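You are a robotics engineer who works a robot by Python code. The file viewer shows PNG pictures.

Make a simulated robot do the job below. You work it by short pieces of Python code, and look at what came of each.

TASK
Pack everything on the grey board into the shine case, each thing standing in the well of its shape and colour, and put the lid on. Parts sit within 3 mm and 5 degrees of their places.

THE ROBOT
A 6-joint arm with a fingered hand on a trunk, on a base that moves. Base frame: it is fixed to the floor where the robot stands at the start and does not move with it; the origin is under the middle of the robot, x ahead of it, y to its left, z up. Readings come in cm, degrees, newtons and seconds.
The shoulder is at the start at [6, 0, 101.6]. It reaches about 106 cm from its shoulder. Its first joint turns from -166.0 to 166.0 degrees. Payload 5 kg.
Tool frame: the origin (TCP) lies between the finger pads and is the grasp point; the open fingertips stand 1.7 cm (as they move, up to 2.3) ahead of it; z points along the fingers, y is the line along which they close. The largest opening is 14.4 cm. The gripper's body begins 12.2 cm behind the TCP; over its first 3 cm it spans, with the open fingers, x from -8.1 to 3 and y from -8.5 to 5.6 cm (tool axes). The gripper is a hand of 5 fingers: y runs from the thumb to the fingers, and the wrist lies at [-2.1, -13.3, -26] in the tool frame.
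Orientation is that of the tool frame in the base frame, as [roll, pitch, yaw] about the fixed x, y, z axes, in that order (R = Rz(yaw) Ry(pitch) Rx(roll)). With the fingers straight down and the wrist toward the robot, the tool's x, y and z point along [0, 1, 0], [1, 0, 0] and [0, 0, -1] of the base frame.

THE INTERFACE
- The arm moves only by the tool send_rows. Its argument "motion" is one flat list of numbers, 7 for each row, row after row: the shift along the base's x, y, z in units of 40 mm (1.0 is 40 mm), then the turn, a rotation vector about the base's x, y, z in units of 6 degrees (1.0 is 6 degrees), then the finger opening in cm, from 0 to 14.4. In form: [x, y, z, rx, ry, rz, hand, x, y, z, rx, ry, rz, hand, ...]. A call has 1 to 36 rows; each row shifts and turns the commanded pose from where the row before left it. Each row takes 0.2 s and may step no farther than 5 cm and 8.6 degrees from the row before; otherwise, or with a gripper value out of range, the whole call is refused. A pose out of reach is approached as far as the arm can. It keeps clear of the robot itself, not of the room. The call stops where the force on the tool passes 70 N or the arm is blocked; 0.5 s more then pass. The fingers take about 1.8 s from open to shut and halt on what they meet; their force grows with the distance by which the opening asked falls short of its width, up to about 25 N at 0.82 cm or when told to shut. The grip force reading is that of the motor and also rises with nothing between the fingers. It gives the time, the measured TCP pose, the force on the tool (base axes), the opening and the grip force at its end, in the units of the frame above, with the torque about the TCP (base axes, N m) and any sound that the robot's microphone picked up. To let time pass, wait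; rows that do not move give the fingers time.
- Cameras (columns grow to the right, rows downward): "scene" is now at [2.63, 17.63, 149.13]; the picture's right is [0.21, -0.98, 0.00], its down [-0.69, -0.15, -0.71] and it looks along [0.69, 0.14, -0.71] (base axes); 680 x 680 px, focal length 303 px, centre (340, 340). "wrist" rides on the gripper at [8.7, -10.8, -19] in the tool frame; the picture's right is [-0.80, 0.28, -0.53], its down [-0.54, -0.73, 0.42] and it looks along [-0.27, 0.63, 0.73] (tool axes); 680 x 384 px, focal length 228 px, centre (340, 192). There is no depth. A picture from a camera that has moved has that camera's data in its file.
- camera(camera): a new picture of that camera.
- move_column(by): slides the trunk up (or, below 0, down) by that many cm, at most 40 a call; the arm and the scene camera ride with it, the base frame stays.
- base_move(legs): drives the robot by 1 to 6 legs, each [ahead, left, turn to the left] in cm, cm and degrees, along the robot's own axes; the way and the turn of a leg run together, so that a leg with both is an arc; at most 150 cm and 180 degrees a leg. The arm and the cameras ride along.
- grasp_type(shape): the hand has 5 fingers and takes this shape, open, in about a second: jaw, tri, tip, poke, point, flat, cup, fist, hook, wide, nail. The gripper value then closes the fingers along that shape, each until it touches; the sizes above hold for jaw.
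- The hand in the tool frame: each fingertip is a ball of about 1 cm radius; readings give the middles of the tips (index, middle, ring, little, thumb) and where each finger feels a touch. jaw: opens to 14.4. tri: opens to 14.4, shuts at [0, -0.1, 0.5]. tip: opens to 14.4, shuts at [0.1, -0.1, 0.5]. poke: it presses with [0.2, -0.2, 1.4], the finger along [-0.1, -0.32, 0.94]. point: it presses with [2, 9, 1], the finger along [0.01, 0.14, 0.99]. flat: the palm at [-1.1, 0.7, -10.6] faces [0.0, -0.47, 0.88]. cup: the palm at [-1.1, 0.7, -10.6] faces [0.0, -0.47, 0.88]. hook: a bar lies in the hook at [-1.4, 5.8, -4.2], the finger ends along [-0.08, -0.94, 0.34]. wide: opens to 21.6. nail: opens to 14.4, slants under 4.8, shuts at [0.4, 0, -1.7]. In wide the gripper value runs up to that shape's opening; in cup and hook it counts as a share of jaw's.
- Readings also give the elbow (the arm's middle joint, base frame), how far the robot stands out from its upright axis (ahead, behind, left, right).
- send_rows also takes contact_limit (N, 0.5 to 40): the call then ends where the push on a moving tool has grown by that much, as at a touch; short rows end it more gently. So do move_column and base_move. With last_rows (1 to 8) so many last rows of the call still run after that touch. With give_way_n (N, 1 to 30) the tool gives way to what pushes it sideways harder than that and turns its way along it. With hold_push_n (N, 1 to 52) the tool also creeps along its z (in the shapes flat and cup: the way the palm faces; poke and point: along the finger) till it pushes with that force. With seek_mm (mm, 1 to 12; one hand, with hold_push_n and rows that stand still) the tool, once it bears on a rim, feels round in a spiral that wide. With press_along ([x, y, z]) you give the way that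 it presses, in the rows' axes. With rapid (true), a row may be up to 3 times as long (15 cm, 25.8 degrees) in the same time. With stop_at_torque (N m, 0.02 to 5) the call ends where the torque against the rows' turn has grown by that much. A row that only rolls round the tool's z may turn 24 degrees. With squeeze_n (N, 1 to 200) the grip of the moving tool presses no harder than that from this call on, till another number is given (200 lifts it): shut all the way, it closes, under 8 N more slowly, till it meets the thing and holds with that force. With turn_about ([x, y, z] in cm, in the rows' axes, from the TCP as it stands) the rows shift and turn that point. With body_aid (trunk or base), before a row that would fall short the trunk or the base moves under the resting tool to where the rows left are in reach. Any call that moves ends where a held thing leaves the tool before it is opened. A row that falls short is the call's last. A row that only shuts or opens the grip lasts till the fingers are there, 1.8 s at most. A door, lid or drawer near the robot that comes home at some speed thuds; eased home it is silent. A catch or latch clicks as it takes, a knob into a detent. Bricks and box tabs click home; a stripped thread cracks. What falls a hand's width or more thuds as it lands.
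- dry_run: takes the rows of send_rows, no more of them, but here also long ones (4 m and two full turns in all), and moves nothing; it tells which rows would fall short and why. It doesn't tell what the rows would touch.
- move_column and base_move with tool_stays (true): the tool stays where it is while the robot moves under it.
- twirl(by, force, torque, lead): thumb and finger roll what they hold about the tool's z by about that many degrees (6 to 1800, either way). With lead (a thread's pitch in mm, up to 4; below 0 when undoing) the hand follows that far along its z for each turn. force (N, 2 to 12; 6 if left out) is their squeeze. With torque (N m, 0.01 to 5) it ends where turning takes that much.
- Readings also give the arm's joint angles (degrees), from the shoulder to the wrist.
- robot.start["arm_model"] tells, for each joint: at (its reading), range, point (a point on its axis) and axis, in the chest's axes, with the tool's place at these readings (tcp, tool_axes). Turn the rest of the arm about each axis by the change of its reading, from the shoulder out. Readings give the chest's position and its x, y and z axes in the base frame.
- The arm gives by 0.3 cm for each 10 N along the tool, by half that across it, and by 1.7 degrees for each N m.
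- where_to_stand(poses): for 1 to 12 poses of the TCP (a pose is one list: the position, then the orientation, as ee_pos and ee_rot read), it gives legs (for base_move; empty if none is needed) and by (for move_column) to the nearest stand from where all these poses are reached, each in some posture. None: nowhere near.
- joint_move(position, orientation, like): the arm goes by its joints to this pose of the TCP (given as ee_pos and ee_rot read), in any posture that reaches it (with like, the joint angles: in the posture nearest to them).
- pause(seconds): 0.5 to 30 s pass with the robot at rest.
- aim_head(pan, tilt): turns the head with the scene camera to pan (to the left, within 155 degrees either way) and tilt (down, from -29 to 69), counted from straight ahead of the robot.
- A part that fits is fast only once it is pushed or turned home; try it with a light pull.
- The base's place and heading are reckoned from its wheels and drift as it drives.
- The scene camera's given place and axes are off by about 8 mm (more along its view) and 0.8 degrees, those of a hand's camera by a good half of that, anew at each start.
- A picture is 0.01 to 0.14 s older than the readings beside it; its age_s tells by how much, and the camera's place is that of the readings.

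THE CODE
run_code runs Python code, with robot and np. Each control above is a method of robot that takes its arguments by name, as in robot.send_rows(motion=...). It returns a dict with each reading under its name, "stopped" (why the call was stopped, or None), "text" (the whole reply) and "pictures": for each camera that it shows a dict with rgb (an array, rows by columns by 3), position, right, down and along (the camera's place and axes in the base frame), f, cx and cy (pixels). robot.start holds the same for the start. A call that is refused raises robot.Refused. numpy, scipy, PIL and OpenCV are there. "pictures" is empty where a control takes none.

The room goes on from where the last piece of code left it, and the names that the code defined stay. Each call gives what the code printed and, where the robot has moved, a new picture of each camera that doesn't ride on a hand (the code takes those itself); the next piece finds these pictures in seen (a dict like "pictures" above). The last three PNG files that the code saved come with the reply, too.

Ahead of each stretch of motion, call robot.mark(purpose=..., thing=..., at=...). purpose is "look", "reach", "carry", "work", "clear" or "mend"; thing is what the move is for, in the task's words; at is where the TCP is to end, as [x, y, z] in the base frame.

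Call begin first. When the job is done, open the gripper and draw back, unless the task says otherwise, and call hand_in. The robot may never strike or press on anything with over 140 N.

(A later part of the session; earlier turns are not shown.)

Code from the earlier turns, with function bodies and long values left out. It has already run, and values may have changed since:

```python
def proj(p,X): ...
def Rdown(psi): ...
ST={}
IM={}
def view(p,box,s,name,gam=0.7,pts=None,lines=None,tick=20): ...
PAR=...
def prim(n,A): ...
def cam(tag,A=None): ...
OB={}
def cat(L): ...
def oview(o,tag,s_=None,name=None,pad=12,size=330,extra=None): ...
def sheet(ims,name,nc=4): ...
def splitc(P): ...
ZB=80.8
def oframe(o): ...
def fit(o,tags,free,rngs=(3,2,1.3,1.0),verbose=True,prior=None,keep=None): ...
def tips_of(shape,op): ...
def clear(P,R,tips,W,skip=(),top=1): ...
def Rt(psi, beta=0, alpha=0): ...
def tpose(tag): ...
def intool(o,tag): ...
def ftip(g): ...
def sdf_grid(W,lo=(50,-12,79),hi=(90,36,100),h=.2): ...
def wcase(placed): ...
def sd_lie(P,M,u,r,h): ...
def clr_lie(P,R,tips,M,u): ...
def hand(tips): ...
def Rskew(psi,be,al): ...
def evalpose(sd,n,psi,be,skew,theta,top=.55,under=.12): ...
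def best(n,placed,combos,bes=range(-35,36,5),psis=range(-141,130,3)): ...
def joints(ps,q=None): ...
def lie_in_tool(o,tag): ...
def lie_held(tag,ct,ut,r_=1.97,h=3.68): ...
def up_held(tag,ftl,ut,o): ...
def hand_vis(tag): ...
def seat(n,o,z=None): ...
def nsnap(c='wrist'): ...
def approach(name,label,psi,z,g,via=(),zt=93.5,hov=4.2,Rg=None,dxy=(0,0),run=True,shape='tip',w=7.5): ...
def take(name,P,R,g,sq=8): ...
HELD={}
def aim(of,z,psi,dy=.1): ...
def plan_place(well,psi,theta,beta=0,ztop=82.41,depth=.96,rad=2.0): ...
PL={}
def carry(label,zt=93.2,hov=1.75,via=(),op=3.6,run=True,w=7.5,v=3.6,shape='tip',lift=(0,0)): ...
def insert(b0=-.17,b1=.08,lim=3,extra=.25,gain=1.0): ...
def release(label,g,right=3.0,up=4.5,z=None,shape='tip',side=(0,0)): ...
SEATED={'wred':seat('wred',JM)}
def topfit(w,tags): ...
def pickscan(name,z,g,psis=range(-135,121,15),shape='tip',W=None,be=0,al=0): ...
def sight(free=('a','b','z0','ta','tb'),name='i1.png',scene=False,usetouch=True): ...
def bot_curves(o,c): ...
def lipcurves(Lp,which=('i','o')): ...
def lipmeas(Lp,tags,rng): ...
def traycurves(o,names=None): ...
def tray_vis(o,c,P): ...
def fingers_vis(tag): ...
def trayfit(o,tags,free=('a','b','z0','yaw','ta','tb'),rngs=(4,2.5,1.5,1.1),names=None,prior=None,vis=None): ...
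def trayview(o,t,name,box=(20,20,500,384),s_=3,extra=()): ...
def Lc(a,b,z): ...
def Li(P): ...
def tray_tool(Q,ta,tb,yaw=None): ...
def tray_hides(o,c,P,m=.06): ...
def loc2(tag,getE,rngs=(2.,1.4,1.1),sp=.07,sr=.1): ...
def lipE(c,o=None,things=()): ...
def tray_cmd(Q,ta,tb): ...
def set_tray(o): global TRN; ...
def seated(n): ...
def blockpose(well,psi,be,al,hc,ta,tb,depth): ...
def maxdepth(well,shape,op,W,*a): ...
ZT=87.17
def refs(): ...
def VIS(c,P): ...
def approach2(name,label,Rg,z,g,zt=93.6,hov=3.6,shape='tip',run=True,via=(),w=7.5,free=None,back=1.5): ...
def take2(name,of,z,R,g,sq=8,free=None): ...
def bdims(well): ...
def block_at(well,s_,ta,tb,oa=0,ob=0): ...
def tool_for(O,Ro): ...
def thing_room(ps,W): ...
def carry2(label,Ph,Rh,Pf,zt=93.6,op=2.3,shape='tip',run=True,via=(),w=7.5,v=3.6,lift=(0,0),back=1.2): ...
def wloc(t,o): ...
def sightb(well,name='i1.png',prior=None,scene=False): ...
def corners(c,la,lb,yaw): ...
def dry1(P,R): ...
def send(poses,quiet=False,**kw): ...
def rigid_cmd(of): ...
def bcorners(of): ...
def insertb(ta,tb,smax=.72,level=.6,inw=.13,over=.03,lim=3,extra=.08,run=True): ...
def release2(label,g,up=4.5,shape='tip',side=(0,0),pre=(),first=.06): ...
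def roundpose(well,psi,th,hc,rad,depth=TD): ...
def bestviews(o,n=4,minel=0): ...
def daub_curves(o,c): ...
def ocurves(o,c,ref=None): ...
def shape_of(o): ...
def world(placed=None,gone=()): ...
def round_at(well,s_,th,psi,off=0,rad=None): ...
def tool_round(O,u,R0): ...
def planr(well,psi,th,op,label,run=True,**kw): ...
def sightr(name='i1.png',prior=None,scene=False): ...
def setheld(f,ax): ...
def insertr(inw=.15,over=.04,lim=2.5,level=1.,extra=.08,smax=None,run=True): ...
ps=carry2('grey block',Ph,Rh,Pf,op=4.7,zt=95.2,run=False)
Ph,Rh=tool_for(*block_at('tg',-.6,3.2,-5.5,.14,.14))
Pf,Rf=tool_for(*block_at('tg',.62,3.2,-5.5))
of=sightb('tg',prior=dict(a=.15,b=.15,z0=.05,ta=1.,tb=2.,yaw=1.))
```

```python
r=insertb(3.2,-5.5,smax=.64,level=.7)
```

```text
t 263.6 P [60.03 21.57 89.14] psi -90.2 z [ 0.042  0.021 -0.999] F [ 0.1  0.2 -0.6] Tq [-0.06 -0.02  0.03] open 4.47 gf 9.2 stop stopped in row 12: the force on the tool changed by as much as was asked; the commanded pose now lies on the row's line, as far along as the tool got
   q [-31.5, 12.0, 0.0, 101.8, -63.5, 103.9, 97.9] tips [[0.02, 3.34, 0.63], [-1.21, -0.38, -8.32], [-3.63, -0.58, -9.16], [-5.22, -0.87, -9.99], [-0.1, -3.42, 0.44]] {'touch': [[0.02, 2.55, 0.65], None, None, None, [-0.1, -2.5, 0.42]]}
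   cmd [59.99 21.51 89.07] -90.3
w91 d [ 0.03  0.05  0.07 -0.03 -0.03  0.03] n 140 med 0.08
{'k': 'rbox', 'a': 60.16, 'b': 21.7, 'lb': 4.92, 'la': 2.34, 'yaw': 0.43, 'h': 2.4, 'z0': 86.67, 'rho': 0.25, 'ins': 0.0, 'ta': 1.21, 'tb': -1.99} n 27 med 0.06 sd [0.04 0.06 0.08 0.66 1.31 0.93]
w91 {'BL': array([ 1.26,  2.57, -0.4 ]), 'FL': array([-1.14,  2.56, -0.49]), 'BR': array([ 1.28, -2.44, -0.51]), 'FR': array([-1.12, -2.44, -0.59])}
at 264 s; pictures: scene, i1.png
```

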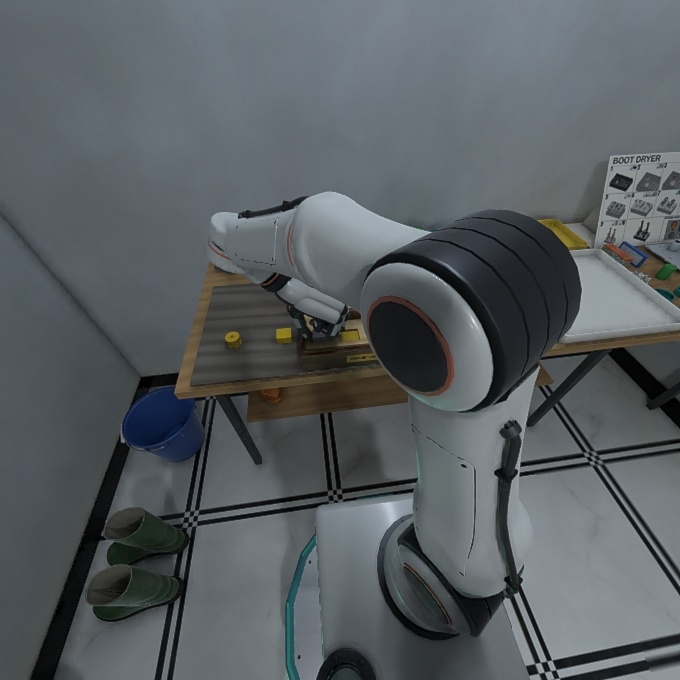

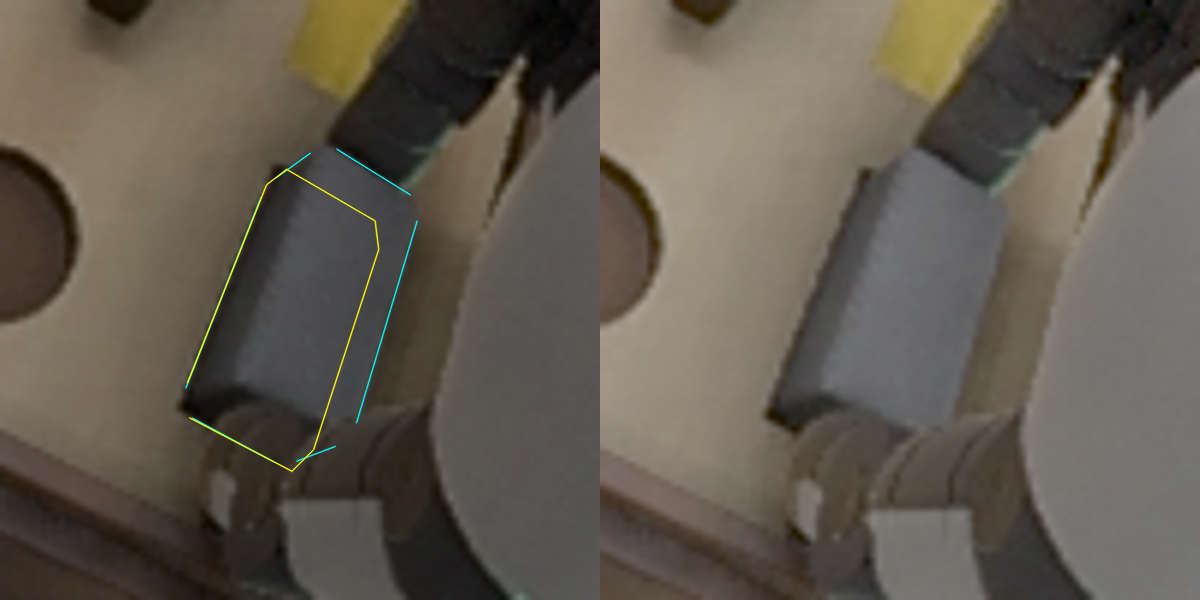

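```python
r=release2('grey block',5.4,up=4.6,side=(.3,.3))
OB['yellow'].update(h=2.4,la=3.56,lb=3.93,a=66.75,b=31.64,yaw=.45)
W=world();Wp=dict(W);Wp.pop('yellow')
for be in(8,10,12,15):
    print('pick',be,clear(np.array([66.75,31.64,ZB+2.25])-Rt(.45,be,0)@[0,-.1,.48],Rt(.45,be,0),tips_of('tip',4.6),Wp,top=2))
for be in(10,):
 for hc in(2.15,2.3):
  for ta in(2.5,):
   for tb in(-5,-6,-7,-8,-9):
    P,R=blockpose('ty',.2,be,0,hc,ta,tb,.55);print(be,hc,ta,tb,maxdepth('ty','tip',3.75,W,.2,be,0,hc,ta,tb),clear(P,R,tips_of('tip',3.75),W,top=3),clear(P,R,tips_of('tip',3.25),W,top=2))
P,R=blockpose('ty',.2,10,0,2.3,2.5,-7,-4);print(dry1(P,R),joints([(P,R,0)]*6)[-1])
```

```text
[(-0.03, 'tray', 'f0d'), (4.18, 'trayh', 'f0d')]
t 266.1 P [60.36 22.01 93.88] psi -90.3 z [ 0.038  0.022 -0.999] F [ 0.1  0.4 -1.2] Tq [-0.   -0.01 -0.01] open 5.4 gf 0.0 stop None
   q [-31.6, 10.7, 0.0, 96.7, -67.1, 111.5, 91.0] tips [[-0.03, 3.69, 0.55], [-1.25, -0.63, -6.8], [-3.5, -0.97, -7.87], [-5.09, -1.17, -8.85], [-0.03, -3.92, 0.39]] {}
   cmd [60.31 21.86 93.72] -90.3
w92 d [-0.02  0.12 -0.03  0.02  0.02  0.04] n 146 med 0.09
{'k': 'rbox', 'a': 60.06, 'b': 21.66, 'lb': 4.92, 'la': 2.34, 'yaw': 0.73, 'h': 2.4, 'z0': 86.44, 'rho': 0.25, 'ins': 0.0, 'ta': 1.84, 'tb': -0.64} n 27 med 0.07 sd [0.07 0.09 0.15 3.38 2.35 1.17]
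seat should be [60.09 21.64 86.45]
pick 8 [(0.4, 'lip_left', 'f3p'), (0.88, 'board', 'f0d')]
pick 10 [(0.63, 'lip_left', 'f3p'), (0.89, 'board', 'f0d')]
pick 12 [(0.86, 'lip_left', 'f3p'), (0.89, 'board', 'f0d')]
pick 15 [(0.89, 'board', 'f0d'), (1.21, 'lip_left', 'f3p')]
10 2.15 2.5 -5 (np.float64(0.24), (0.0, 'trayh', 'f0m')) [(-0.16, 'trayh', 'f0m'), (0.18, 'lip_front', 'td'), (0.44, 'tray', 'td')] [(0.07, 'trayh', 'f0m'), (0.28, 'lip_front', 'td')]
10 2.15 2.5 -6 (np.float64(0.44), (0.0, 'trayh', 'f0m')) [(-0.05, 'trayh', 'f0m'), (0.14, 'lip_front', 'td'), (0.41, 'tray', 'td')] [(0.18, 'trayh', 'f0m'), (0.25, 'lip_front', 'td')]
10 2.15 2.5 -7 (np.float64(0.64), (0.02, 'trayh', 'f0m')) [(0.06, 'trayh', 'f0m'), (0.11, 'lip_front', 'td'), (0.39, 'tray', 'td')] [(0.22, 'lip_front', 'td'), (0.29, 'trayh', 'f0m')]
10 2.15 2.5 -8 (np.float64(0.6), (0.03, 'lip_front', 'td')) [(0.08, 'lip_front', 'td'), (0.18, 'trayh', 'f0m'), (0.36, 'tray', 'td')] [(0.19, 'lip_front', 'td'), (0.39, 'trayh', 'f0m')]
10 2.15 2.5 -9 (np.float64(0.6), (0.0, 'lip_front', 'td')) [(0.05, 'lip_front', 'td'), (0.3, 'trayh', 'f0m'), (0.34, 'tray', 'td')] [(0.15, 'lip_front', 'td'), (0.38, 'tray', 'td')]
10 2.3 2.5 -5 (np.float64(0.4), (0.01, 'trayh', 'f0m')) [(-0.08, 'trayh', 'f0m'), (0.32, 'lip_front', 'td'), (0.59, 'tray', 'td')] [(0.15, 'trayh', 'f0m'), (0.41, 'lip_front', 'td')]
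10 2.3 2.5 -6 (np.float64(0.6), (0.01, 'trayh', 'f0m')) [(0.04, 'trayh', 'f0m'), (0.29, 'lip_front', 'td'), (0.56, 'tray', 'td')] [(0.26, 'trayh', 'f0m'), (0.38, 'lip_front', 'td')]
10 2.3 2.5 -7 (np.float64(0.72), (0.07, 'trayh', 'f0m')) [(0.16, 'trayh', 'f0m'), (0.26, 'lip_front', 'td'), (0.54, 'tray', 'td')] [(0.35, 'lip_front', 'td'), (0.37, 'trayh', 'f0m')]
10 2.3 2.5 -8 (np.float64(0.72), (0.06, 'lip_front', 'td')) [(0.23, 'lip_front', 'td'), (0.28, 'trayh', 'f0m'), (0.51, 'tray', 'td')] [(0.32, 'lip_front', 'td'), (0.49, 'trayh', 'f0m')]
10 2.3 2.5 -9 (np.float64(0.72), (0.03, 'lip_front', 'td')) [(0.19, 'lip_front', 'td'), (0.4, 'trayh', 'f0m'), (0.48, 'tray', 'td')] [(0.29, 'lip_front', 'td'), (0.52, 'tray', 'td')]
every row is in reach [-15. -22. 132. -42.  37.  25.   0.]
at 266 s; pictures: scene, i2.png
```

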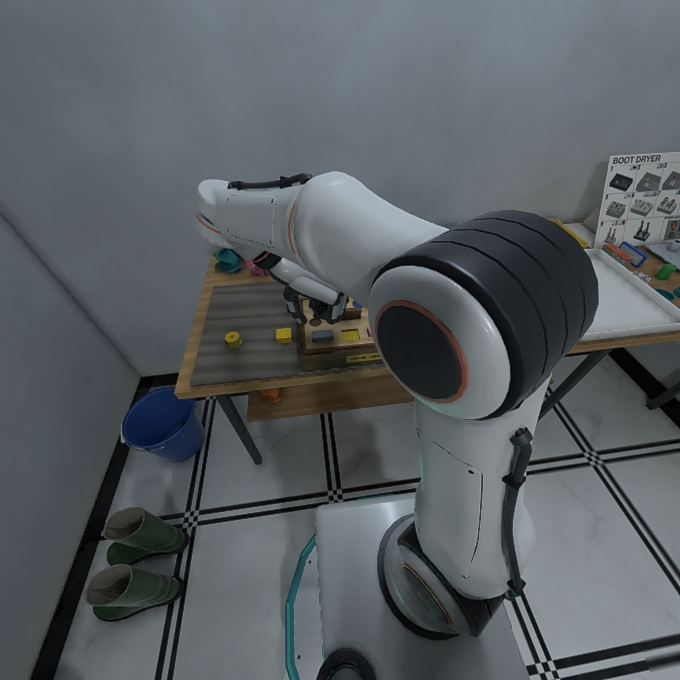

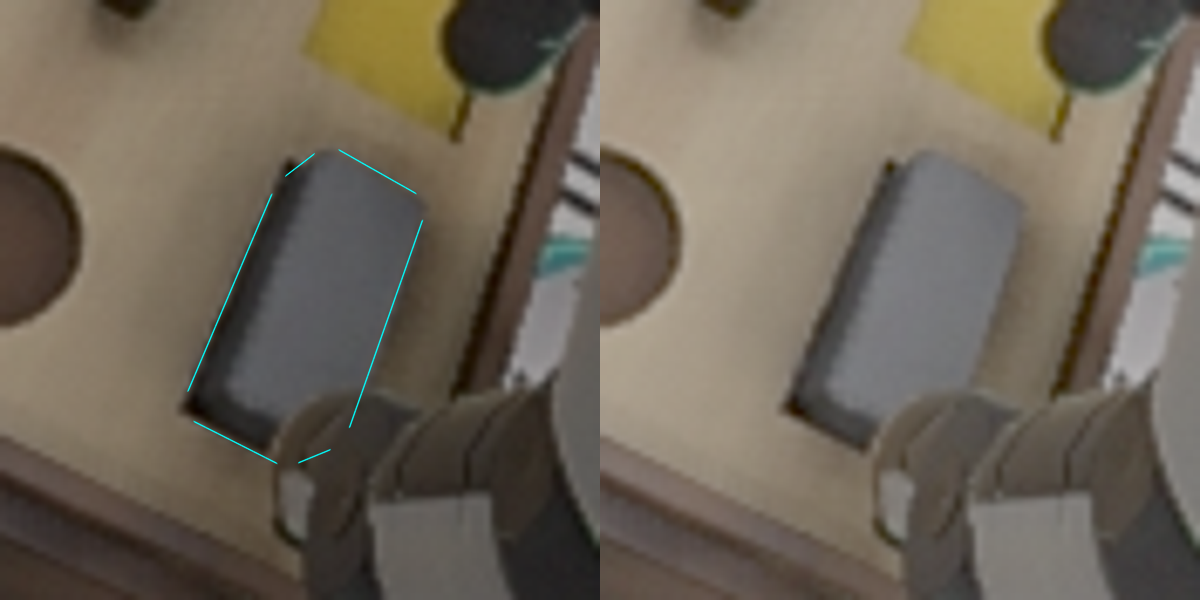

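```python
c=cam('w9b');o=dict(OB['syellow']);print([len(l[0]) for l in ocurves(o,c)],np.abs(cat(ocurves(dict(o,ta=5),c,o))[0]-cat(ocurves(o,c))[0]).max())
o=fit(OB['syellow'],['w9b','w68','w66','w72','w71','w69','w79'],['a','b','r','h']);sheet([oview(o,t,size=420,pad=8) for t in('w9b','w72','w71')],'a.png',3)
OB['syellow'].update(a=o['a'],b=o['b'],r=1.8,h=2.8,z0=ZB,ta=0.,tb=0.,yaw=0.)
of=approach2('syellow','yellow spool',Rdown(-40),83.7,4.8,zt=93.6,hov=3.8)
```

```text
[36, 18, 10] 0.24557873932935337
{'k': 'spool', 'a': 66.65, 'b': 44.82, 'r': 1.8, 'h': 2.74, 'z0': 80.85} n 431 med 0.29 sd [0.01 0.01 0.   0.01]
10 [(2.49, 'syellow', 'f0d'), (2.86, 'tg', 'f0d'), (4.09, 'lip_left', 'f0d'), (8.02, 'yellow', 'f0d')] ['every row is in reach'] [-47.  28.  82. -64.  86.  75.   0.] at grip [(0.71, 'syellow', 'f0d'), (1.05, 'board', 'f0d'), (6.59, 'yellow', 'f3p')]
t 268.6 P [66.71 44.78 87.4 ] psi -40.1 z [-0.002 -0.016 -1.   ] F [-0.1  0.6  0. ] Tq [-0.01 -0.01  0.03] open 4.7 gf 0.1 stop None
   q [-46.9, 28.7, 0.0, 81.2, -64.8, 87.1, 74.4] tips [[0.01, 3.38, 0.64], [-1.25, -0.63, -6.8], [-3.44, -0.96, -7.82], [-5.21, -1.19, -8.71], [-0.02, -3.5, 0.43]] {}
   cmd [66.67 44.81 87.48] -40.0
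{'k': 'spool', 'a': 66.59, 'b': 44.87, 'r': 1.8, 'h': 2.8, 'z0': 80.8, 'ta': 0.0, 'tb': 0.0, 'yaw': 0.0} n 55 med 0.13 sd [0.01 0.01]
w93 moved by [-0.06  0.04] tool-cmd [-0.02  0.1  -0.06]
at 269 s; pictures: scene, a.png, i1.png
```

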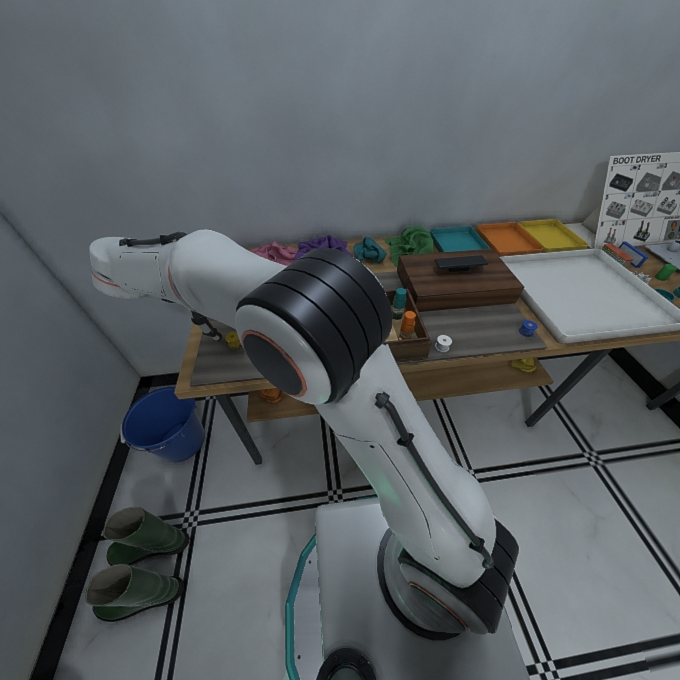

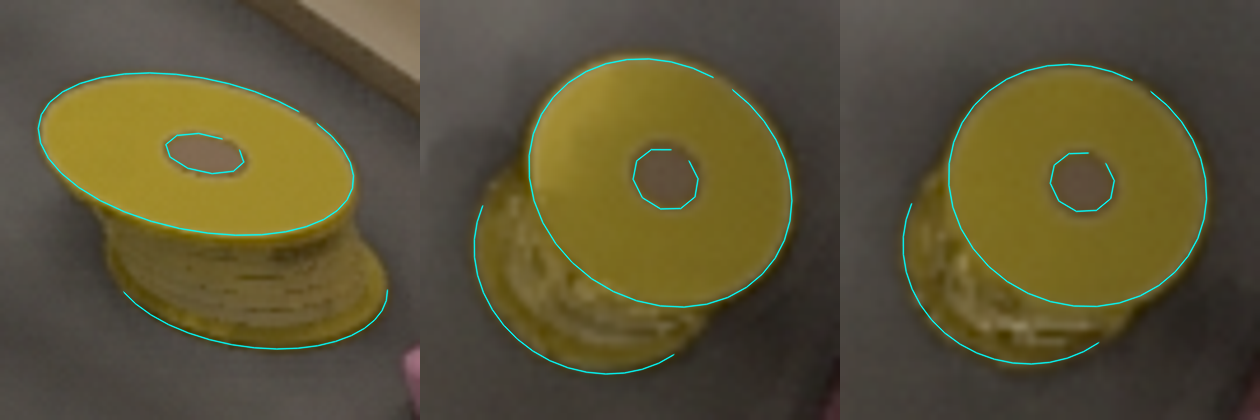

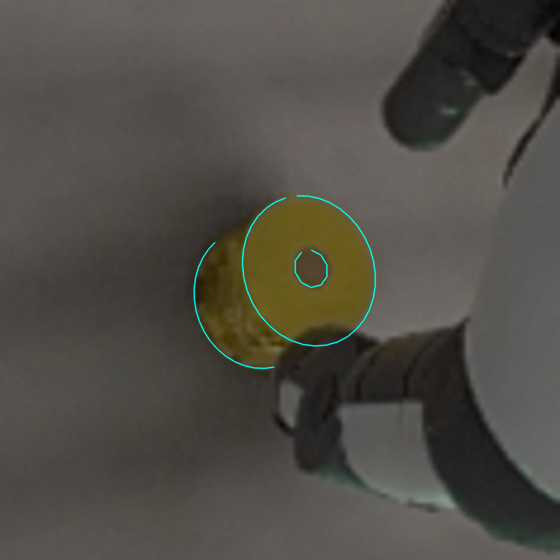

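```python
o2=take2('syellow',of,83.68,Rdown(-40),4.7,7,free=['a','b','z0','ta','tb'])
ps=planr('tyellow',-46,5,3.2,'yellow spool',run=False,zt=94.0)
```

```text
t 271.1 P [66.71 44.72 83.63] psi -40.1 z [-0.004 -0.015 -1.   ] F [0.9 0.6 0.1] Tq [ 0.02 -0.02  0.01] open 3.16 gf 6.9 stop None
   q [-46.9, 30.4, 0.0, 84.0, -64.1, 82.5, 79.2] tips [[0.04, 2.4, 0.47], [-1.19, -0.54, -7.09], [-3.55, -1.0, -8.08], [-5.2, -1.12, -8.98], [0.15, -2.81, 0.38]] {'touch': [[-0.06, 1.64, 0.59], None, None, None, [0.1, -2.01, 0.42]]}
   cmd [66.69 44.75 83.65] -40.0
{'k': 'spool', 'a': 66.66, 'b': 44.83, 'r': 1.8, 'h': 2.8, 'z0': 80.84, 'ta': -5.47, 'tb': -2.16, 'yaw': 0.0} n 49 med 0.17 sd [0.06 0.09 0.11 0.77 1.18]
w94 in hand [-0.05 -0.01  2.82] [-3.5 -3.9 40.1]
touch middle [ 0.02 -0.18  0.5 ] width 3.65
at the end [(-0.08, 'tray', 'f0d'), (0.55, 'lip_back', 'f0d'), (1.12, 'wall_back', 'f0d')] upright, open [(-0.01, 'tray', 'f0d'), (0.48, 'lip_back', 'f0d'), (1.06, 'wall_back', 'f0d')]
13 [(1.24, 'tray', 'f0d'), (1.96, 'board', 'f0d'), (2.55, 'trayh', 'td'), (4.41, 'lip_left', 'f0d'), (9.21, 'yellow', 'f0d')] thing (1.83, 'lip_back') ['every row is in reach'] [-15.  11.  99. -46.  68.  55.   0.]
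at 271 s; pictures: scene, i2.png
```

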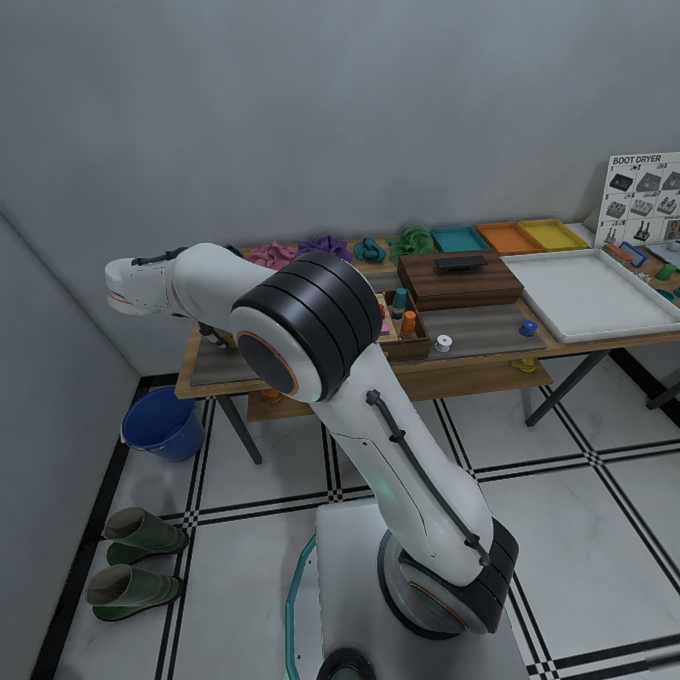

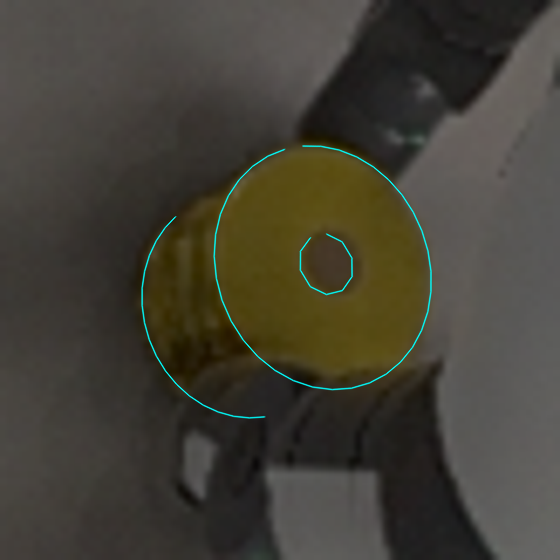

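```python
def refit_up(t):
    o=dict(HELD['o'],ta=0.,tb=0.,z0=ZB);o=fit(o,[t],['a','b'],keep=lambda c,P:fingers_vis(t)(c,P)&(P[:,2]>ZB+1.5));f,Rr=intool(o,t);HELD.update(o=o,f=f,R=Rr);print('in hand',f.round(2),Rr[:,2].round(3))
refit_up('w94')
r=planr('tyellow',-46,5,3.2,'yellow spool',zt=94.0);of=sightr(scene=False)
```

```text
{'k': 'spool', 'a': 66.59, 'b': 44.96, 'r': 1.8, 'h': 2.8, 'z0': 80.8, 'ta': 0.0, 'tb': 0.0, 'yaw': 0.0} n 34 med 0.11 sd [0.01 0.01]
in hand [ 0.01 -0.15  2.86] [-0.016  0.007 -1.   ]
at the end [(0.21, 'tray', 'f0d'), (0.71, 'lip_back', 'f0d'), (1.32, 'wall_back', 'f0d')] upright, open [(0.31, 'tray', 'f0d'), (0.65, 'lip_back', 'f0d'), (1.31, 'wall_back', 'f0d')]
13 [(1.53, 'tray', 'f0d'), (1.96, 'board', 'f0d'), (2.24, 'trayh', 'td'), (4.55, 'lip_left', 'f0d'), (9.29, 'yellow', 'f0d')] thing (1.83, 'lip_back') ['every row is in reach'] [-18.  11.  99. -54.  70.  59.   0.]
t 274.3 P [71.38 16.79 90.87] psi -46.0 z [-0.067  0.039 -0.997] F [-0.4  1.2 -0.5] Tq [ 0.02 -0.01 -0.01] open 3.12 gf 7.0 stop None
   q [-17.9, 11.4, 0.0, 98.9, -54.1, 70.4, 59.4] tips [[0.04, 2.4, 0.47], [-1.16, -0.34, -8.4], [-3.48, -0.59, -9.32], [-5.19, -0.76, -10.02], [-0.02, -2.82, 0.39]] {'touch': [[-0.02, 1.56, 0.63], None, None, None, [0.06, -1.87, 0.47]]}
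   cmd [71.32 16.74 90.79] -46.0
w95 d [-0.01 -0.04 -0.03 -0.04 -0.01  0.01] n 92 med 0.10
{'k': 'spool', 'a': 71.07, 'b': 16.91, 'r': 1.8, 'h': 2.8, 'z0': 88.01, 'ta': 2.55, 'tb': 3.4, 'yaw': -5.86} n 52 med 0.16 sd [0.03 0.04 0.05 0.88 0.86]
w95 in hand [-0.02 -0.13  2.86] was [ 0.01 -0.15  2.86] touch dy -0.04 axis [-0.008 -0.    -1.   ] tool-cmd [ 0.03 -0.01  0.06]
from the well [-0.04  0.05  0.84] {'ta': 2.6, 'tb': 3.4}
at 274 s; pictures: scene, i1.png
```

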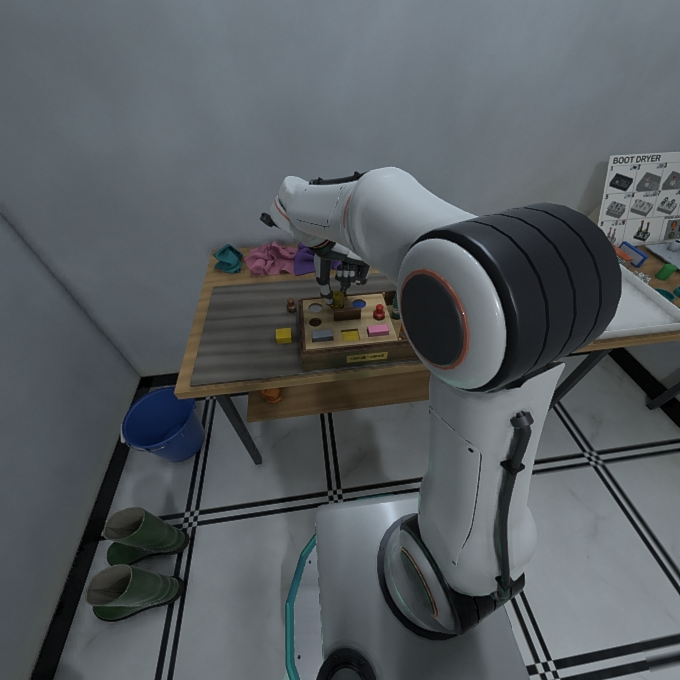

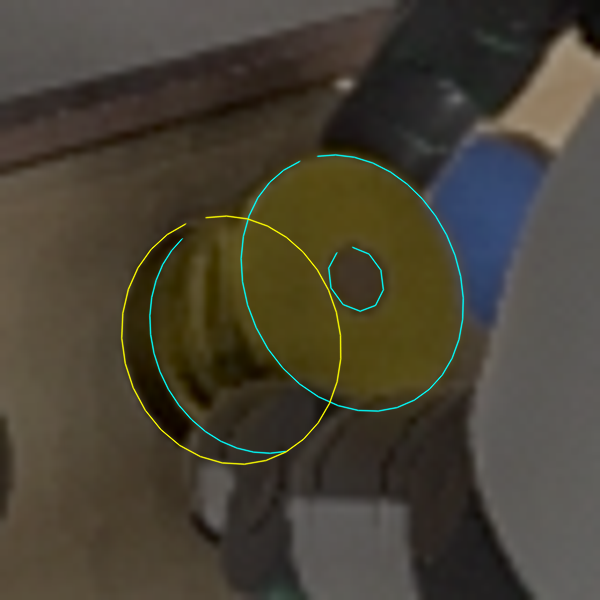

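```python
_ins=insertr
def insertr(inw=.15,over=.04,lim=2.5,level=1.,extra=.08,smax=.76,run=True):
    ps=_ins(inw,over,lim,level,extra,smax,run=False)
    if not run: return ps
    w=PL['well'];r=send(ps,contact_limit=lim);t=nsnap();oh=wloc(t,HELD['o']);rad=PAR[w][2]-.1
    of=fit(oh,[t],['a','b','z0'],rngs=(1.6,1.2,1.),prior=dict(a=.08,b=.08,z0=.08),keep=lambda c,P:fingers_vis(t)(c,P)&(P[:,2]>ZT+1.));PL.update(of=of,tag=t)
    O,R=oframe(of);e=rad*np.sqrt(1-R[2,2]**2);print(t,'foot from the well',(O-[*PAR[w][:2],ZT]).round(2),'low edge %.2f high edge %.2f under the rim'%(ZT-O[2]+e,ZT-O[2]-e),'by the tool alone',np.round([oh['a']-PAR[w][0],oh['b']-PAR[w][1],oh['z0']-ZT],2))
    c=cam(t);m=proj(c,np.array([[*PAR[w][:2],ZT+1.3]]))[0].astype(int);box=(m[0]-42,m[1]-42,m[0]+42,m[1]+42)
    sheet([view(c,box,7,None,gam=.5,tick=0,lines=[proj(c,l[0]) for l in ocurves(oh,c)]+[(proj(c,l),(255,255,0)) for l in splitc(prim(w,PAR)[0])]),view(c,box,7,None,gam=.5,tick=0)],'i1.png',2);return r
r=insertr()
```

```text
t 277.2 P [71.05 16.97 89.28] psi -45.8 z [-0.006 -0.001 -1.   ] F [0.9 0.2 1.6] Tq [ 0.02 -0.02  0.02] open 3.02 gf 6.5 stop None
   q [-19.9, 10.7, 0.0, 103.7, -59.2, 66.4, 68.2] tips [[-0.05, 2.38, 0.58], [-1.16, -0.34, -8.4], [-3.48, -0.59, -9.32], [-5.19, -0.76, -10.02], [0.05, -2.81, 0.47]] {'touch': [[0.05, 1.69, 0.61], None, None, None, [0.12, -1.91, 0.35]]}
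   cmd [71.16 16.85 89.17] -45.9
w96 d [ 0.03 -0.04 -0.07 -0.06 -0.03 -0.11] n 97 med 0.10
{'k': 'spool', 'a': 71.14, 'b': 16.95, 'r': 1.8, 'h': 2.8, 'z0': 86.36, 'ta': 0.17, 'tb': -0.07, 'yaw': -5.75} n 39 med 0.13 sd [0.02 0.06 0.07]
w96 foot from the well [ 0.03  0.08 -0.81] low edge 0.81 high edge 0.80 under the rim by the tool alone [-0.03  0.06 -0.86]
at 277 s; pictures: scene, i1.png
```

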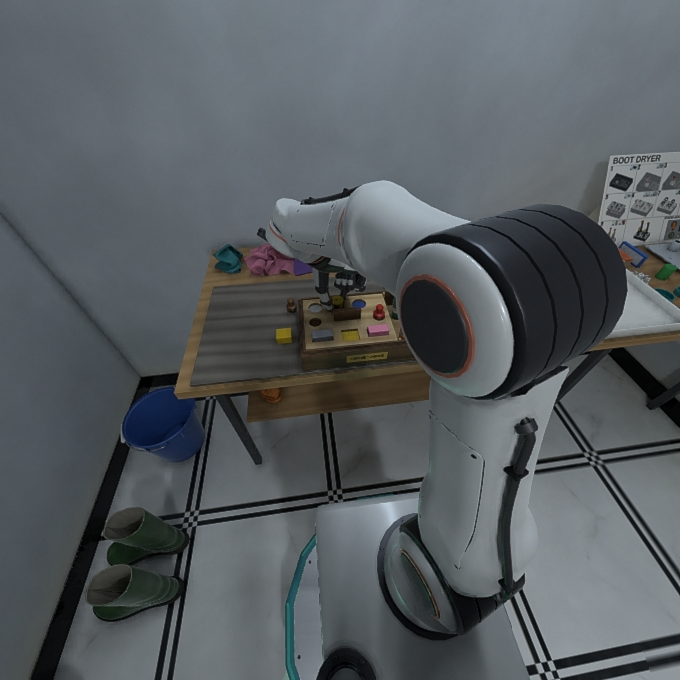

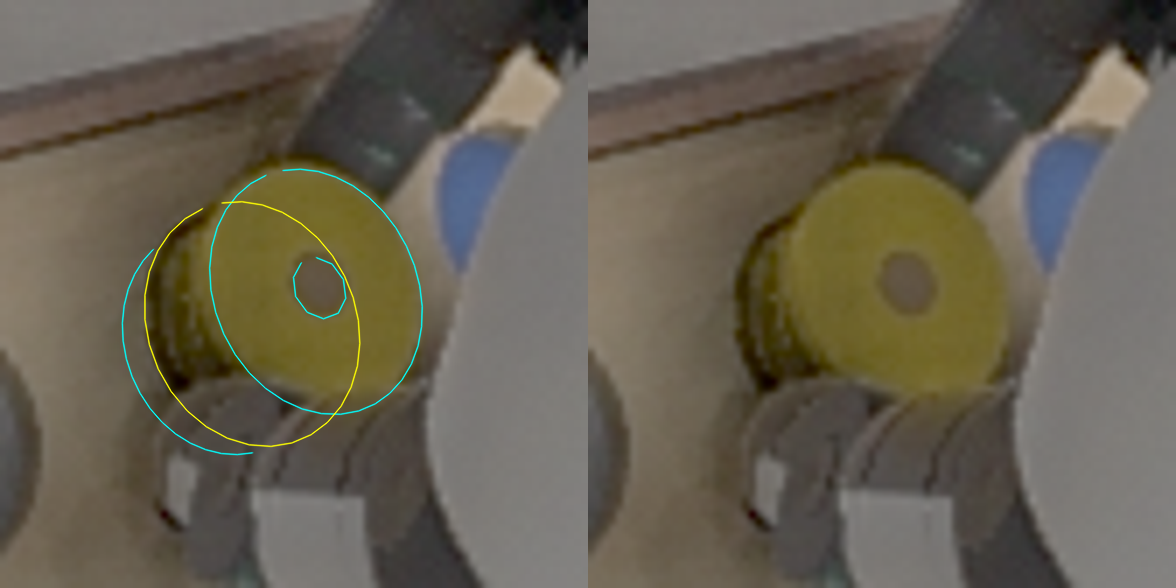

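```python
TD=.8
r=release2('yellow spool',4.1,up=4.2,side=(.4,.5))
o=SEATED['tyellow'];t=list(IM)[-1]
of=approach2('bsmall','brown dauber',Rdown(-25),84.8,3.3,zt=93.5,hov=5.0)
```

```text
[(0.16, 'tray', 'f0d'), (1.96, 'trayh', 'td')]
t 279.9 P [71.48 17.44 93.32] psi -45.9 z [-0.007 -0.002 -1.   ] F [ 0.2 -0.6  0. ] Tq [0.   0.   0.01] open 4.04 gf 0.0 stop None
   q [-20.3, 9.8, 0.0, 98.7, -58.9, 72.3, 62.2] tips [[0.07, 3.14, 0.63], [-1.11, -0.46, -6.73], [-3.46, -0.97, -7.89], [-5.2, -1.24, -8.82], [-0.03, -3.22, 0.51]] {}
   cmd [71.54 17.37 93.36] -45.9
w97 d [ 0.01  0.08  0.01 -0.03  0.02 -0.03] n 107 med 0.09
{'k': 'spool', 'a': 71.09, 'b': 16.88, 'r': 1.8, 'h': 2.8, 'z0': 86.29, 'ta': -0.55, 'tb': 1.08, 'yaw': 0.2} n 35 med 0.09 sd [0.07 0.09 0.12 0.89 1.47]
seat should be [71.11 16.87 86.37]
6 [(2.57, 'tyellow', 'f0d'), (3.18, 'bsmallk', 'f0d'), (3.4, 'lip_back', 'td'), (3.74, 'lip_left', 'td')] ['every row is in reach'] [-26.  22.  88. -53.  60.  54.   0.] at grip [(0.6, 'bsmall', 'f0d'), (0.76, 'bsmallk', 'f0d'), (2.15, 'board', 'f0d')]
t 281.6 P [77.85 29.41 89.74] psi -25.1 z [-0.003 -0.002 -1.   ] F [0.8 0.3 0.1] Tq [ 0.06 -0.01  0.02] open 3.12 gf 0.1 stop None
   q [-26.3, 21.6, 0.0, 88.2, -53.3, 60.2, 54.2] tips [[-0.07, 2.7, 0.55], [-1.24, -0.62, -6.73], [-3.46, -0.97, -7.89], [-5.24, -1.07, -8.81], [0.0, -2.74, 0.42]] {}
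   cmd [77.82 29.47 89.78] -25.0
{'k': 'daub', 'a': 77.44, 'b': 29.51, 'z0': 80.8, 'r': 1.48, 'r2': 0.99, 'r3': 0.68, 'h': 4.36, 'h2': 4.01, 'h1': 2.01, 'h0': 1.04, 'ta': 0.0, 'tb': 0.0, 'yaw': 0.0} n 63 med 0.11 sd [0.02 0.02]
w98 moved by [-0.37  0.02] tool-cmd [-0.3   0.03 -0.13]
at 282 s; pictures: scene, i2.png, i1.png
```

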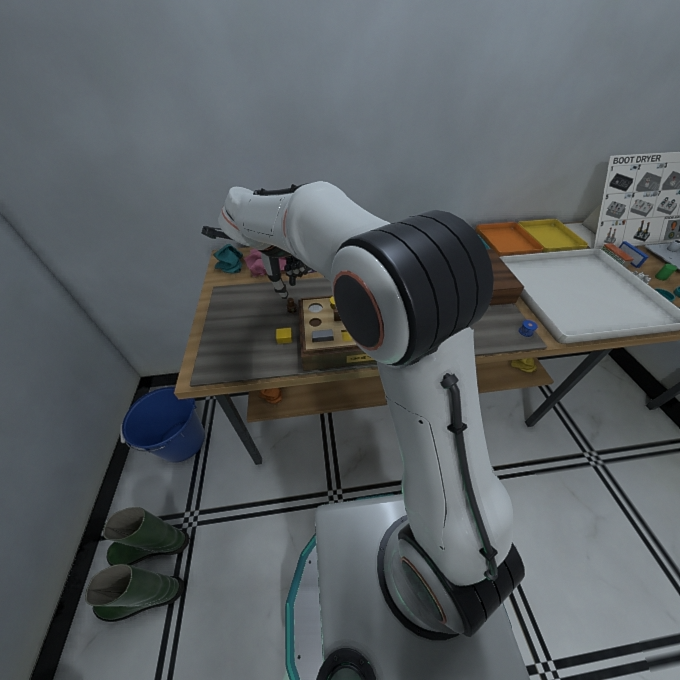

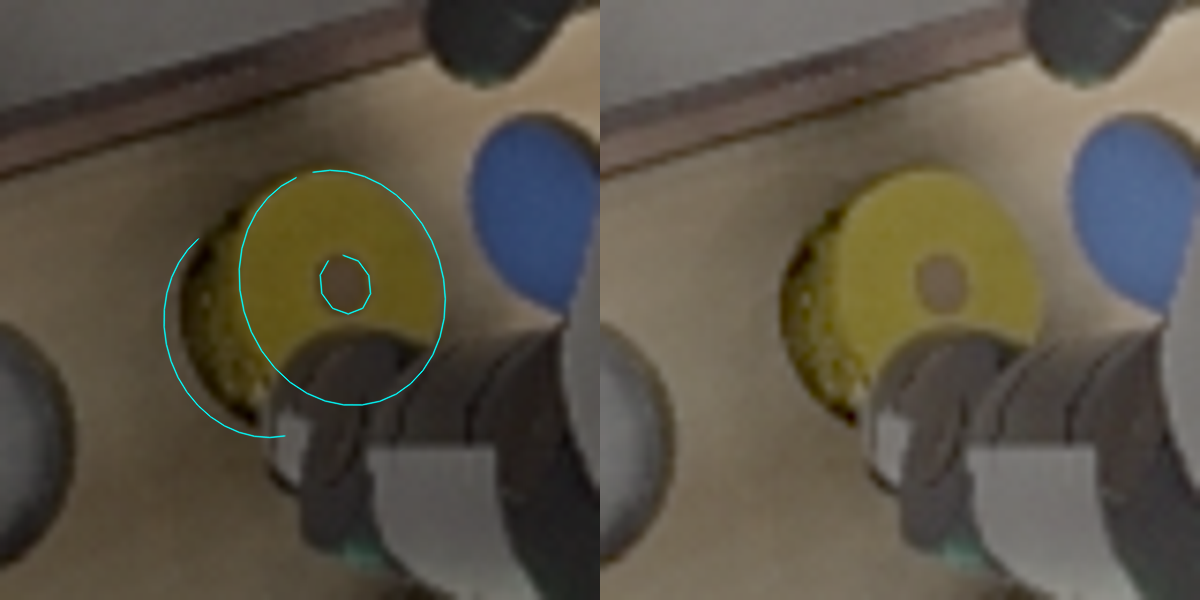

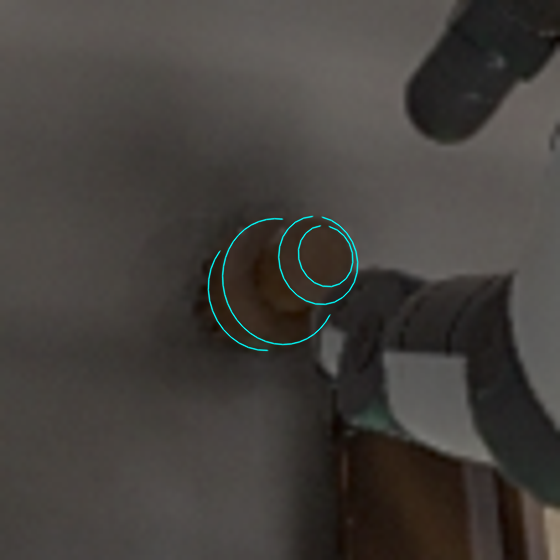

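```python
def relfix(of,name):
    """the picture's own pose reading is noisy: weigh what it says relative to the tool against the map"""
    t=list(IM)[-1];e=(tpose(t)[0]-ST['C']);o=OB[name];mv=np.array([of['a']-o['a'],of['b']-o['b']])
    d=-(e[:2]+mv*.7)/2.2;PAR['d_'+t]=np.r_[d,0,0,0,0];of=dict(of,a=of['a']+d[0],b=of['b']+d[1]);print('thing at',round(of['a'],2),round(of['b'],2),'tool-cmd',(tpose(t)[0]-ST['C']).round(2));return of
of=relfix(of,'bsmall');of['a']+=.03
o2=take2('bsmall',of,84.82,Rdown(-25),3.2,7)
ps=planr('tbrown',-45,6,1.6,'brown dauber',run=False,zt=94.2);print(np.array([p for p,R,g in ps]).round(1))
```

```text
thing at 77.7 29.49 tool-cmd [-0.05  0.01 -0.13]
t 284.5 P [77.78 29.39 84.95] psi -25.1 z [-0.003 -0.002 -1.   ] F [-0.6  0.6  0.8] Tq [ 0.01  0.02 -0.05] open 1.33 gf 7.4 stop None
   q [-26.2, 24.0, 0.0, 92.0, -54.9, 54.4, 61.0] tips [[0.07, 1.51, 0.57], [-1.17, -0.56, -7.49], [-3.5, -0.89, -8.62], [-5.13, -0.96, -9.5], [0.0, -2.01, 0.38]] {'touch': [[0.04, 0.81, 0.48], None, None, None, [0.05, -1.11, 0.27]]}
   cmd [77.8  29.42 84.88] -25.0
{'k': 'daub', 'a': 77.67, 'b': 29.62, 'z0': 80.8, 'r': 1.48, 'r2': 0.99, 'r3': 0.68, 'h': 4.36, 'h2': 4.01, 'h1': 2.01, 'h0': 1.04, 'ta': 0.0, 'tb': 0.0, 'yaw': 0.0} n 57 med 0.13 sd [0.02 0.01]
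w99 in hand [ 0.07 -0.18  3.82] [ 0.1  0.  25.2]
touch middle [ 0.04 -0.15  0.38] width 1.92
at the end [(1.09, 'tray', 'f0d'), (2.1, 'lip_left', 'td'), (2.12, 'trayh', 'f0m')] upright, open [(1.17, 'tray', 'f0d'), (1.55, 'lip_left', 'td'), (1.82, 'tg', 'td')]
8 [(2.01, 'wall_back', 'td'), (2.28, 'trayh', 'f0d'), (3.38, 'lip_back', 'td'), (4.88, 'lip_left', 'f0d'), (5.02, 'tray', 'f0d')] thing (1.54, 'lip_left') ['every row is in reach'] [-26.   6. 104. -54.  74.  64.   0.]
[[77.8 29.4 86.8]
 [77.8 29.4 90.4]
 [77.4 29.2 93.4]
 [74.9 27.8 94.2]
 [71.8 26.  94.2]
 [68.7 24.3 94.2]
 [66.  22.8 93.2]
 [65.9 22.7 91.7]]
at 285 s; pictures: scene, i2.png
```

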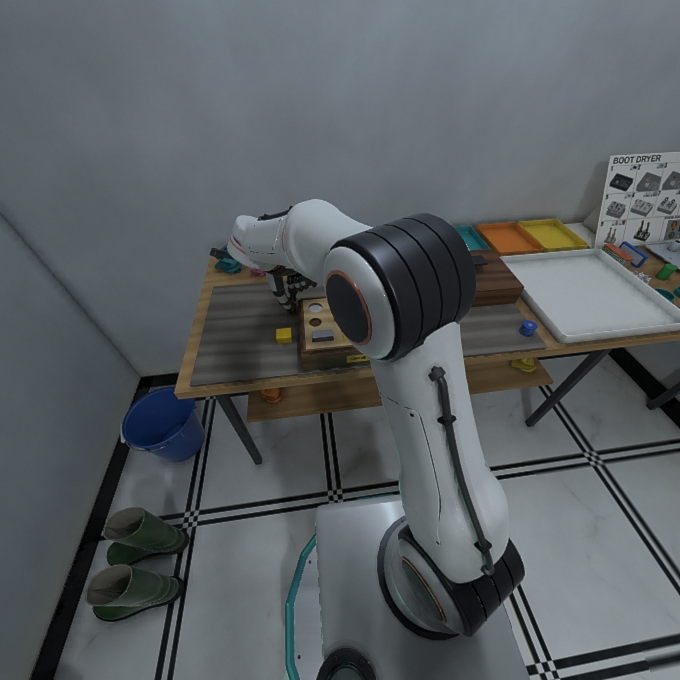

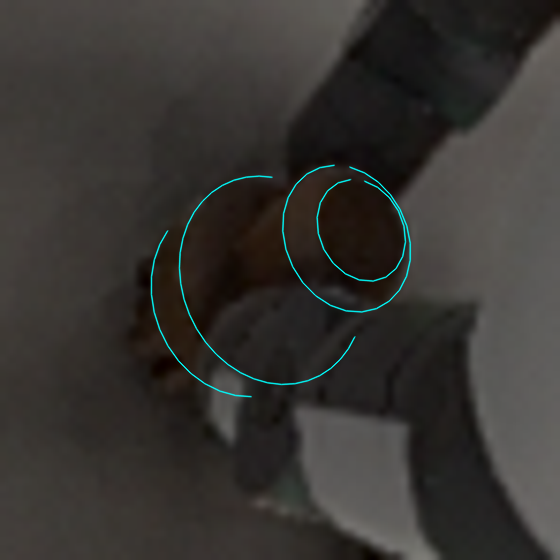

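```python
def zfix(t,keep_top=False):
    z=(IM[t]['P'][2]+ST['P'][2]+2*ST['C'][2])/4;PAR['d_'+t]=np.r_[0,0,z-IM[t]['P'][2],0,0,0];o=HELD['o']
    o=fit(o,[t],['a','b']+(['yaw'] if o['k']=='rbox' else []),keep=lambda c,P:fingers_vis(t)(c,P)&(P[:,2]>ZB+(1.5 if keep_top else -1)),prior=dict(a=.2,b=.2,yaw=2));f,Rr=intool(o,t);HELD.update(o=o,f=f,R=Rr);print('z',round(z,2),'in hand',f.round(2),Rr[:,2].round(3))
zfix('w99')
r=planr('tbrown',-25,6,1.6,'brown dauber',zt=94.3);of=sightr(prior=dict(a=.12,b=.12,z0=.06,ta=1.5,tb=1.5))
```

```text
{'k': 'daub', 'a': 77.75, 'b': 29.5, 'z0': 80.8, 'r': 1.48, 'r2': 0.99, 'r3': 0.68, 'h': 4.36, 'h2': 4.01, 'h1': 2.01, 'h0': 1.04, 'ta': 0.0, 'tb': 0.0, 'yaw': 0.0} n 56 med 0.13 sd [0.02 0.01]
z 84.83 in hand [-0.01 -0.05  4.03] [-0.001  0.001 -1.   ]
at the end [(1.32, 'tray', 'f0d'), (2.09, 'tg', 'td'), (2.48, 'lip_left', 'td')] upright, open [(1.38, 'tg', 'td'), (1.38, 'tray', 'f0d'), (2.03, 'lip_left', 'td')]
8 [(2.01, 'wall_back', 'td'), (2.72, 'tray', 'f0d'), (3.34, 'trayh', 'f0d'), (3.37, 'lip_back', 'td'), (4.91, 'lip_left', 'f0d')] thing (1.54, 'lip_left') ['every row is in reach'] [-23.   2. 109. -46.  60.  47.   0.]
t 286.6 P [65.93 22.86 91.71] psi -25.1 z [-0.088  0.047 -0.995] F [-0.2 -0.2 -0.1] Tq [ 0.   -0.02  0.01] open 1.26 gf 7.7 stop None
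   q [-22.7, 1.6, 0.0, 109.0, -45.4, 59.4, 47.2] tips [[0.07, 1.51, 0.57], [-1.2, -0.36, -8.25], [-3.48, -0.66, -9.25], [-5.2, -0.82, -10.03], [0.0, -2.01, 0.38]] {'touch': [[0.08, 0.85, 0.5], None, None, None, [-0.01, -1.07, 0.36]]}
   cmd [65.91 22.91 91.87] -25.0
w100 d [ 0.01 -0.09  0.03 -0.01 -0.03 -0.03] n 40 med 0.11
{'k': 'daub', 'a': 65.46, 'b': 23.15, 'z0': 87.72, 'r': 1.48, 'r2': 0.99, 'r3': 0.68, 'h': 4.36, 'h2': 4.01, 'h1': 2.01, 'h0': 1.04, 'ta': 4.05, 'tb': 6.66, 'yaw': 0.1} n 60 med 0.15 sd [0.04 0.05 0.08 0.65 0.69]
w100 in hand [ 0.01 -0.2   4.07] was [-0.01 -0.05  4.03] touch dy -0.06 axis [-0.009  0.036 -0.999] tool-cmd [ 0.07 -0.04 -0.12]
from the well [-0.15  0.1   0.55] {'ta': 4.0, 'tb': 6.7}
at 287 s; pictures: scene, i1.png
```

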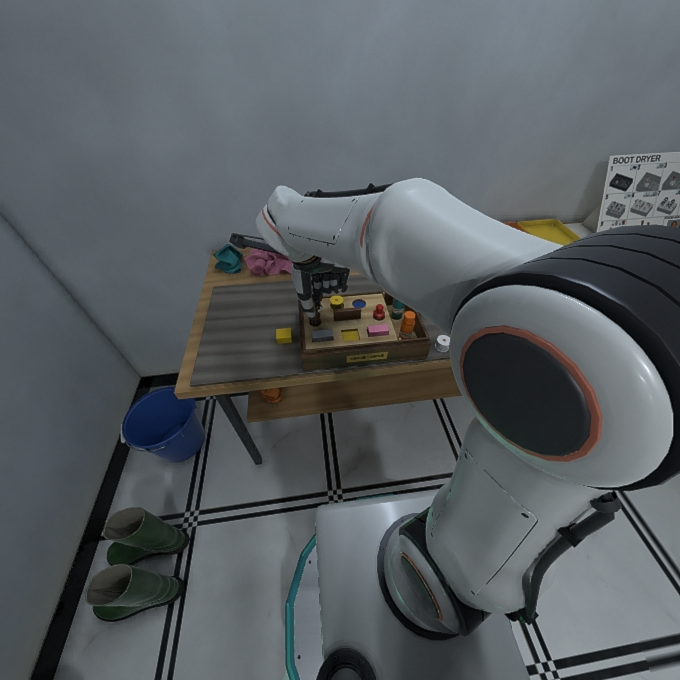

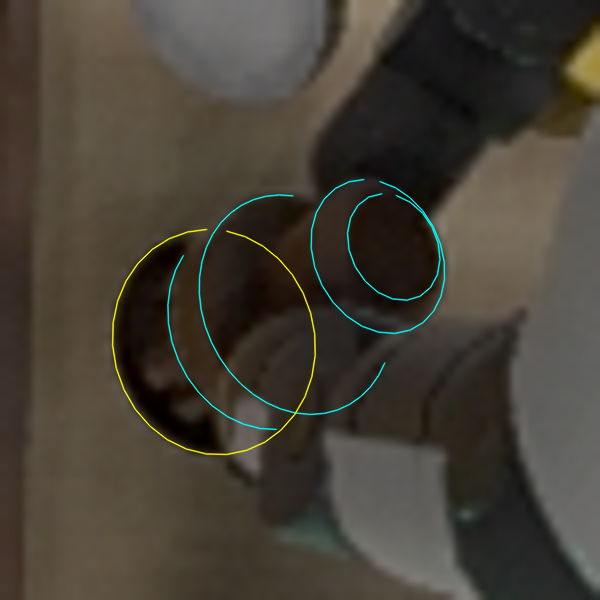

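```python
setheld([.01,-.16,4.04],[-.005,.024,-1]);r=insertr(smax=.78)
```

```text
t 289.7 P [65.6  22.93 90.52] psi -25.0 z [ 0.019 -0.013 -1.   ] F [ 0.3  0.2 -0.7] Tq [ 0.03  0.02 -0.02] open 1.26 gf 7.4 stop None
   q [-26.5, -0.2, 0.0, 115.2, -56.3, 55.3, 61.0] tips [[0.07, 1.51, 0.57], [-1.2, -0.36, -8.25], [-3.48, -0.66, -9.25], [-5.2, -0.82, -10.03], [0.0, -2.01, 0.38]] {'touch': [[0.11, 0.84, 0.52], None, None, None, [0.04, -1.17, 0.33]]}
   cmd [65.58 23.05 90.48] -25.0
w101 d [ 0.04 -0.08  0.07 -0.02 -0.03 -0.02] n 38 med 0.12
{'k': 'daub', 'a': 65.55, 'b': 23.11, 'z0': 86.37, 'r': 1.48, 'r2': 0.99, 'r3': 0.68, 'h': 4.36, 'h2': 4.01, 'h1': 2.01, 'h0': 1.04, 'ta': 0.06, 'tb': 0.12, 'yaw': 0.19} n 50 med 0.15 sd [0.03 0.04 0.06]
w101 foot from the well [-0.04  0.06 -0.8 ] low edge 0.80 high edge 0.80 under the rim by the tool alone [-0.03  0.07 -0.79]
at 290 s; pictures: scene, i1.png
```

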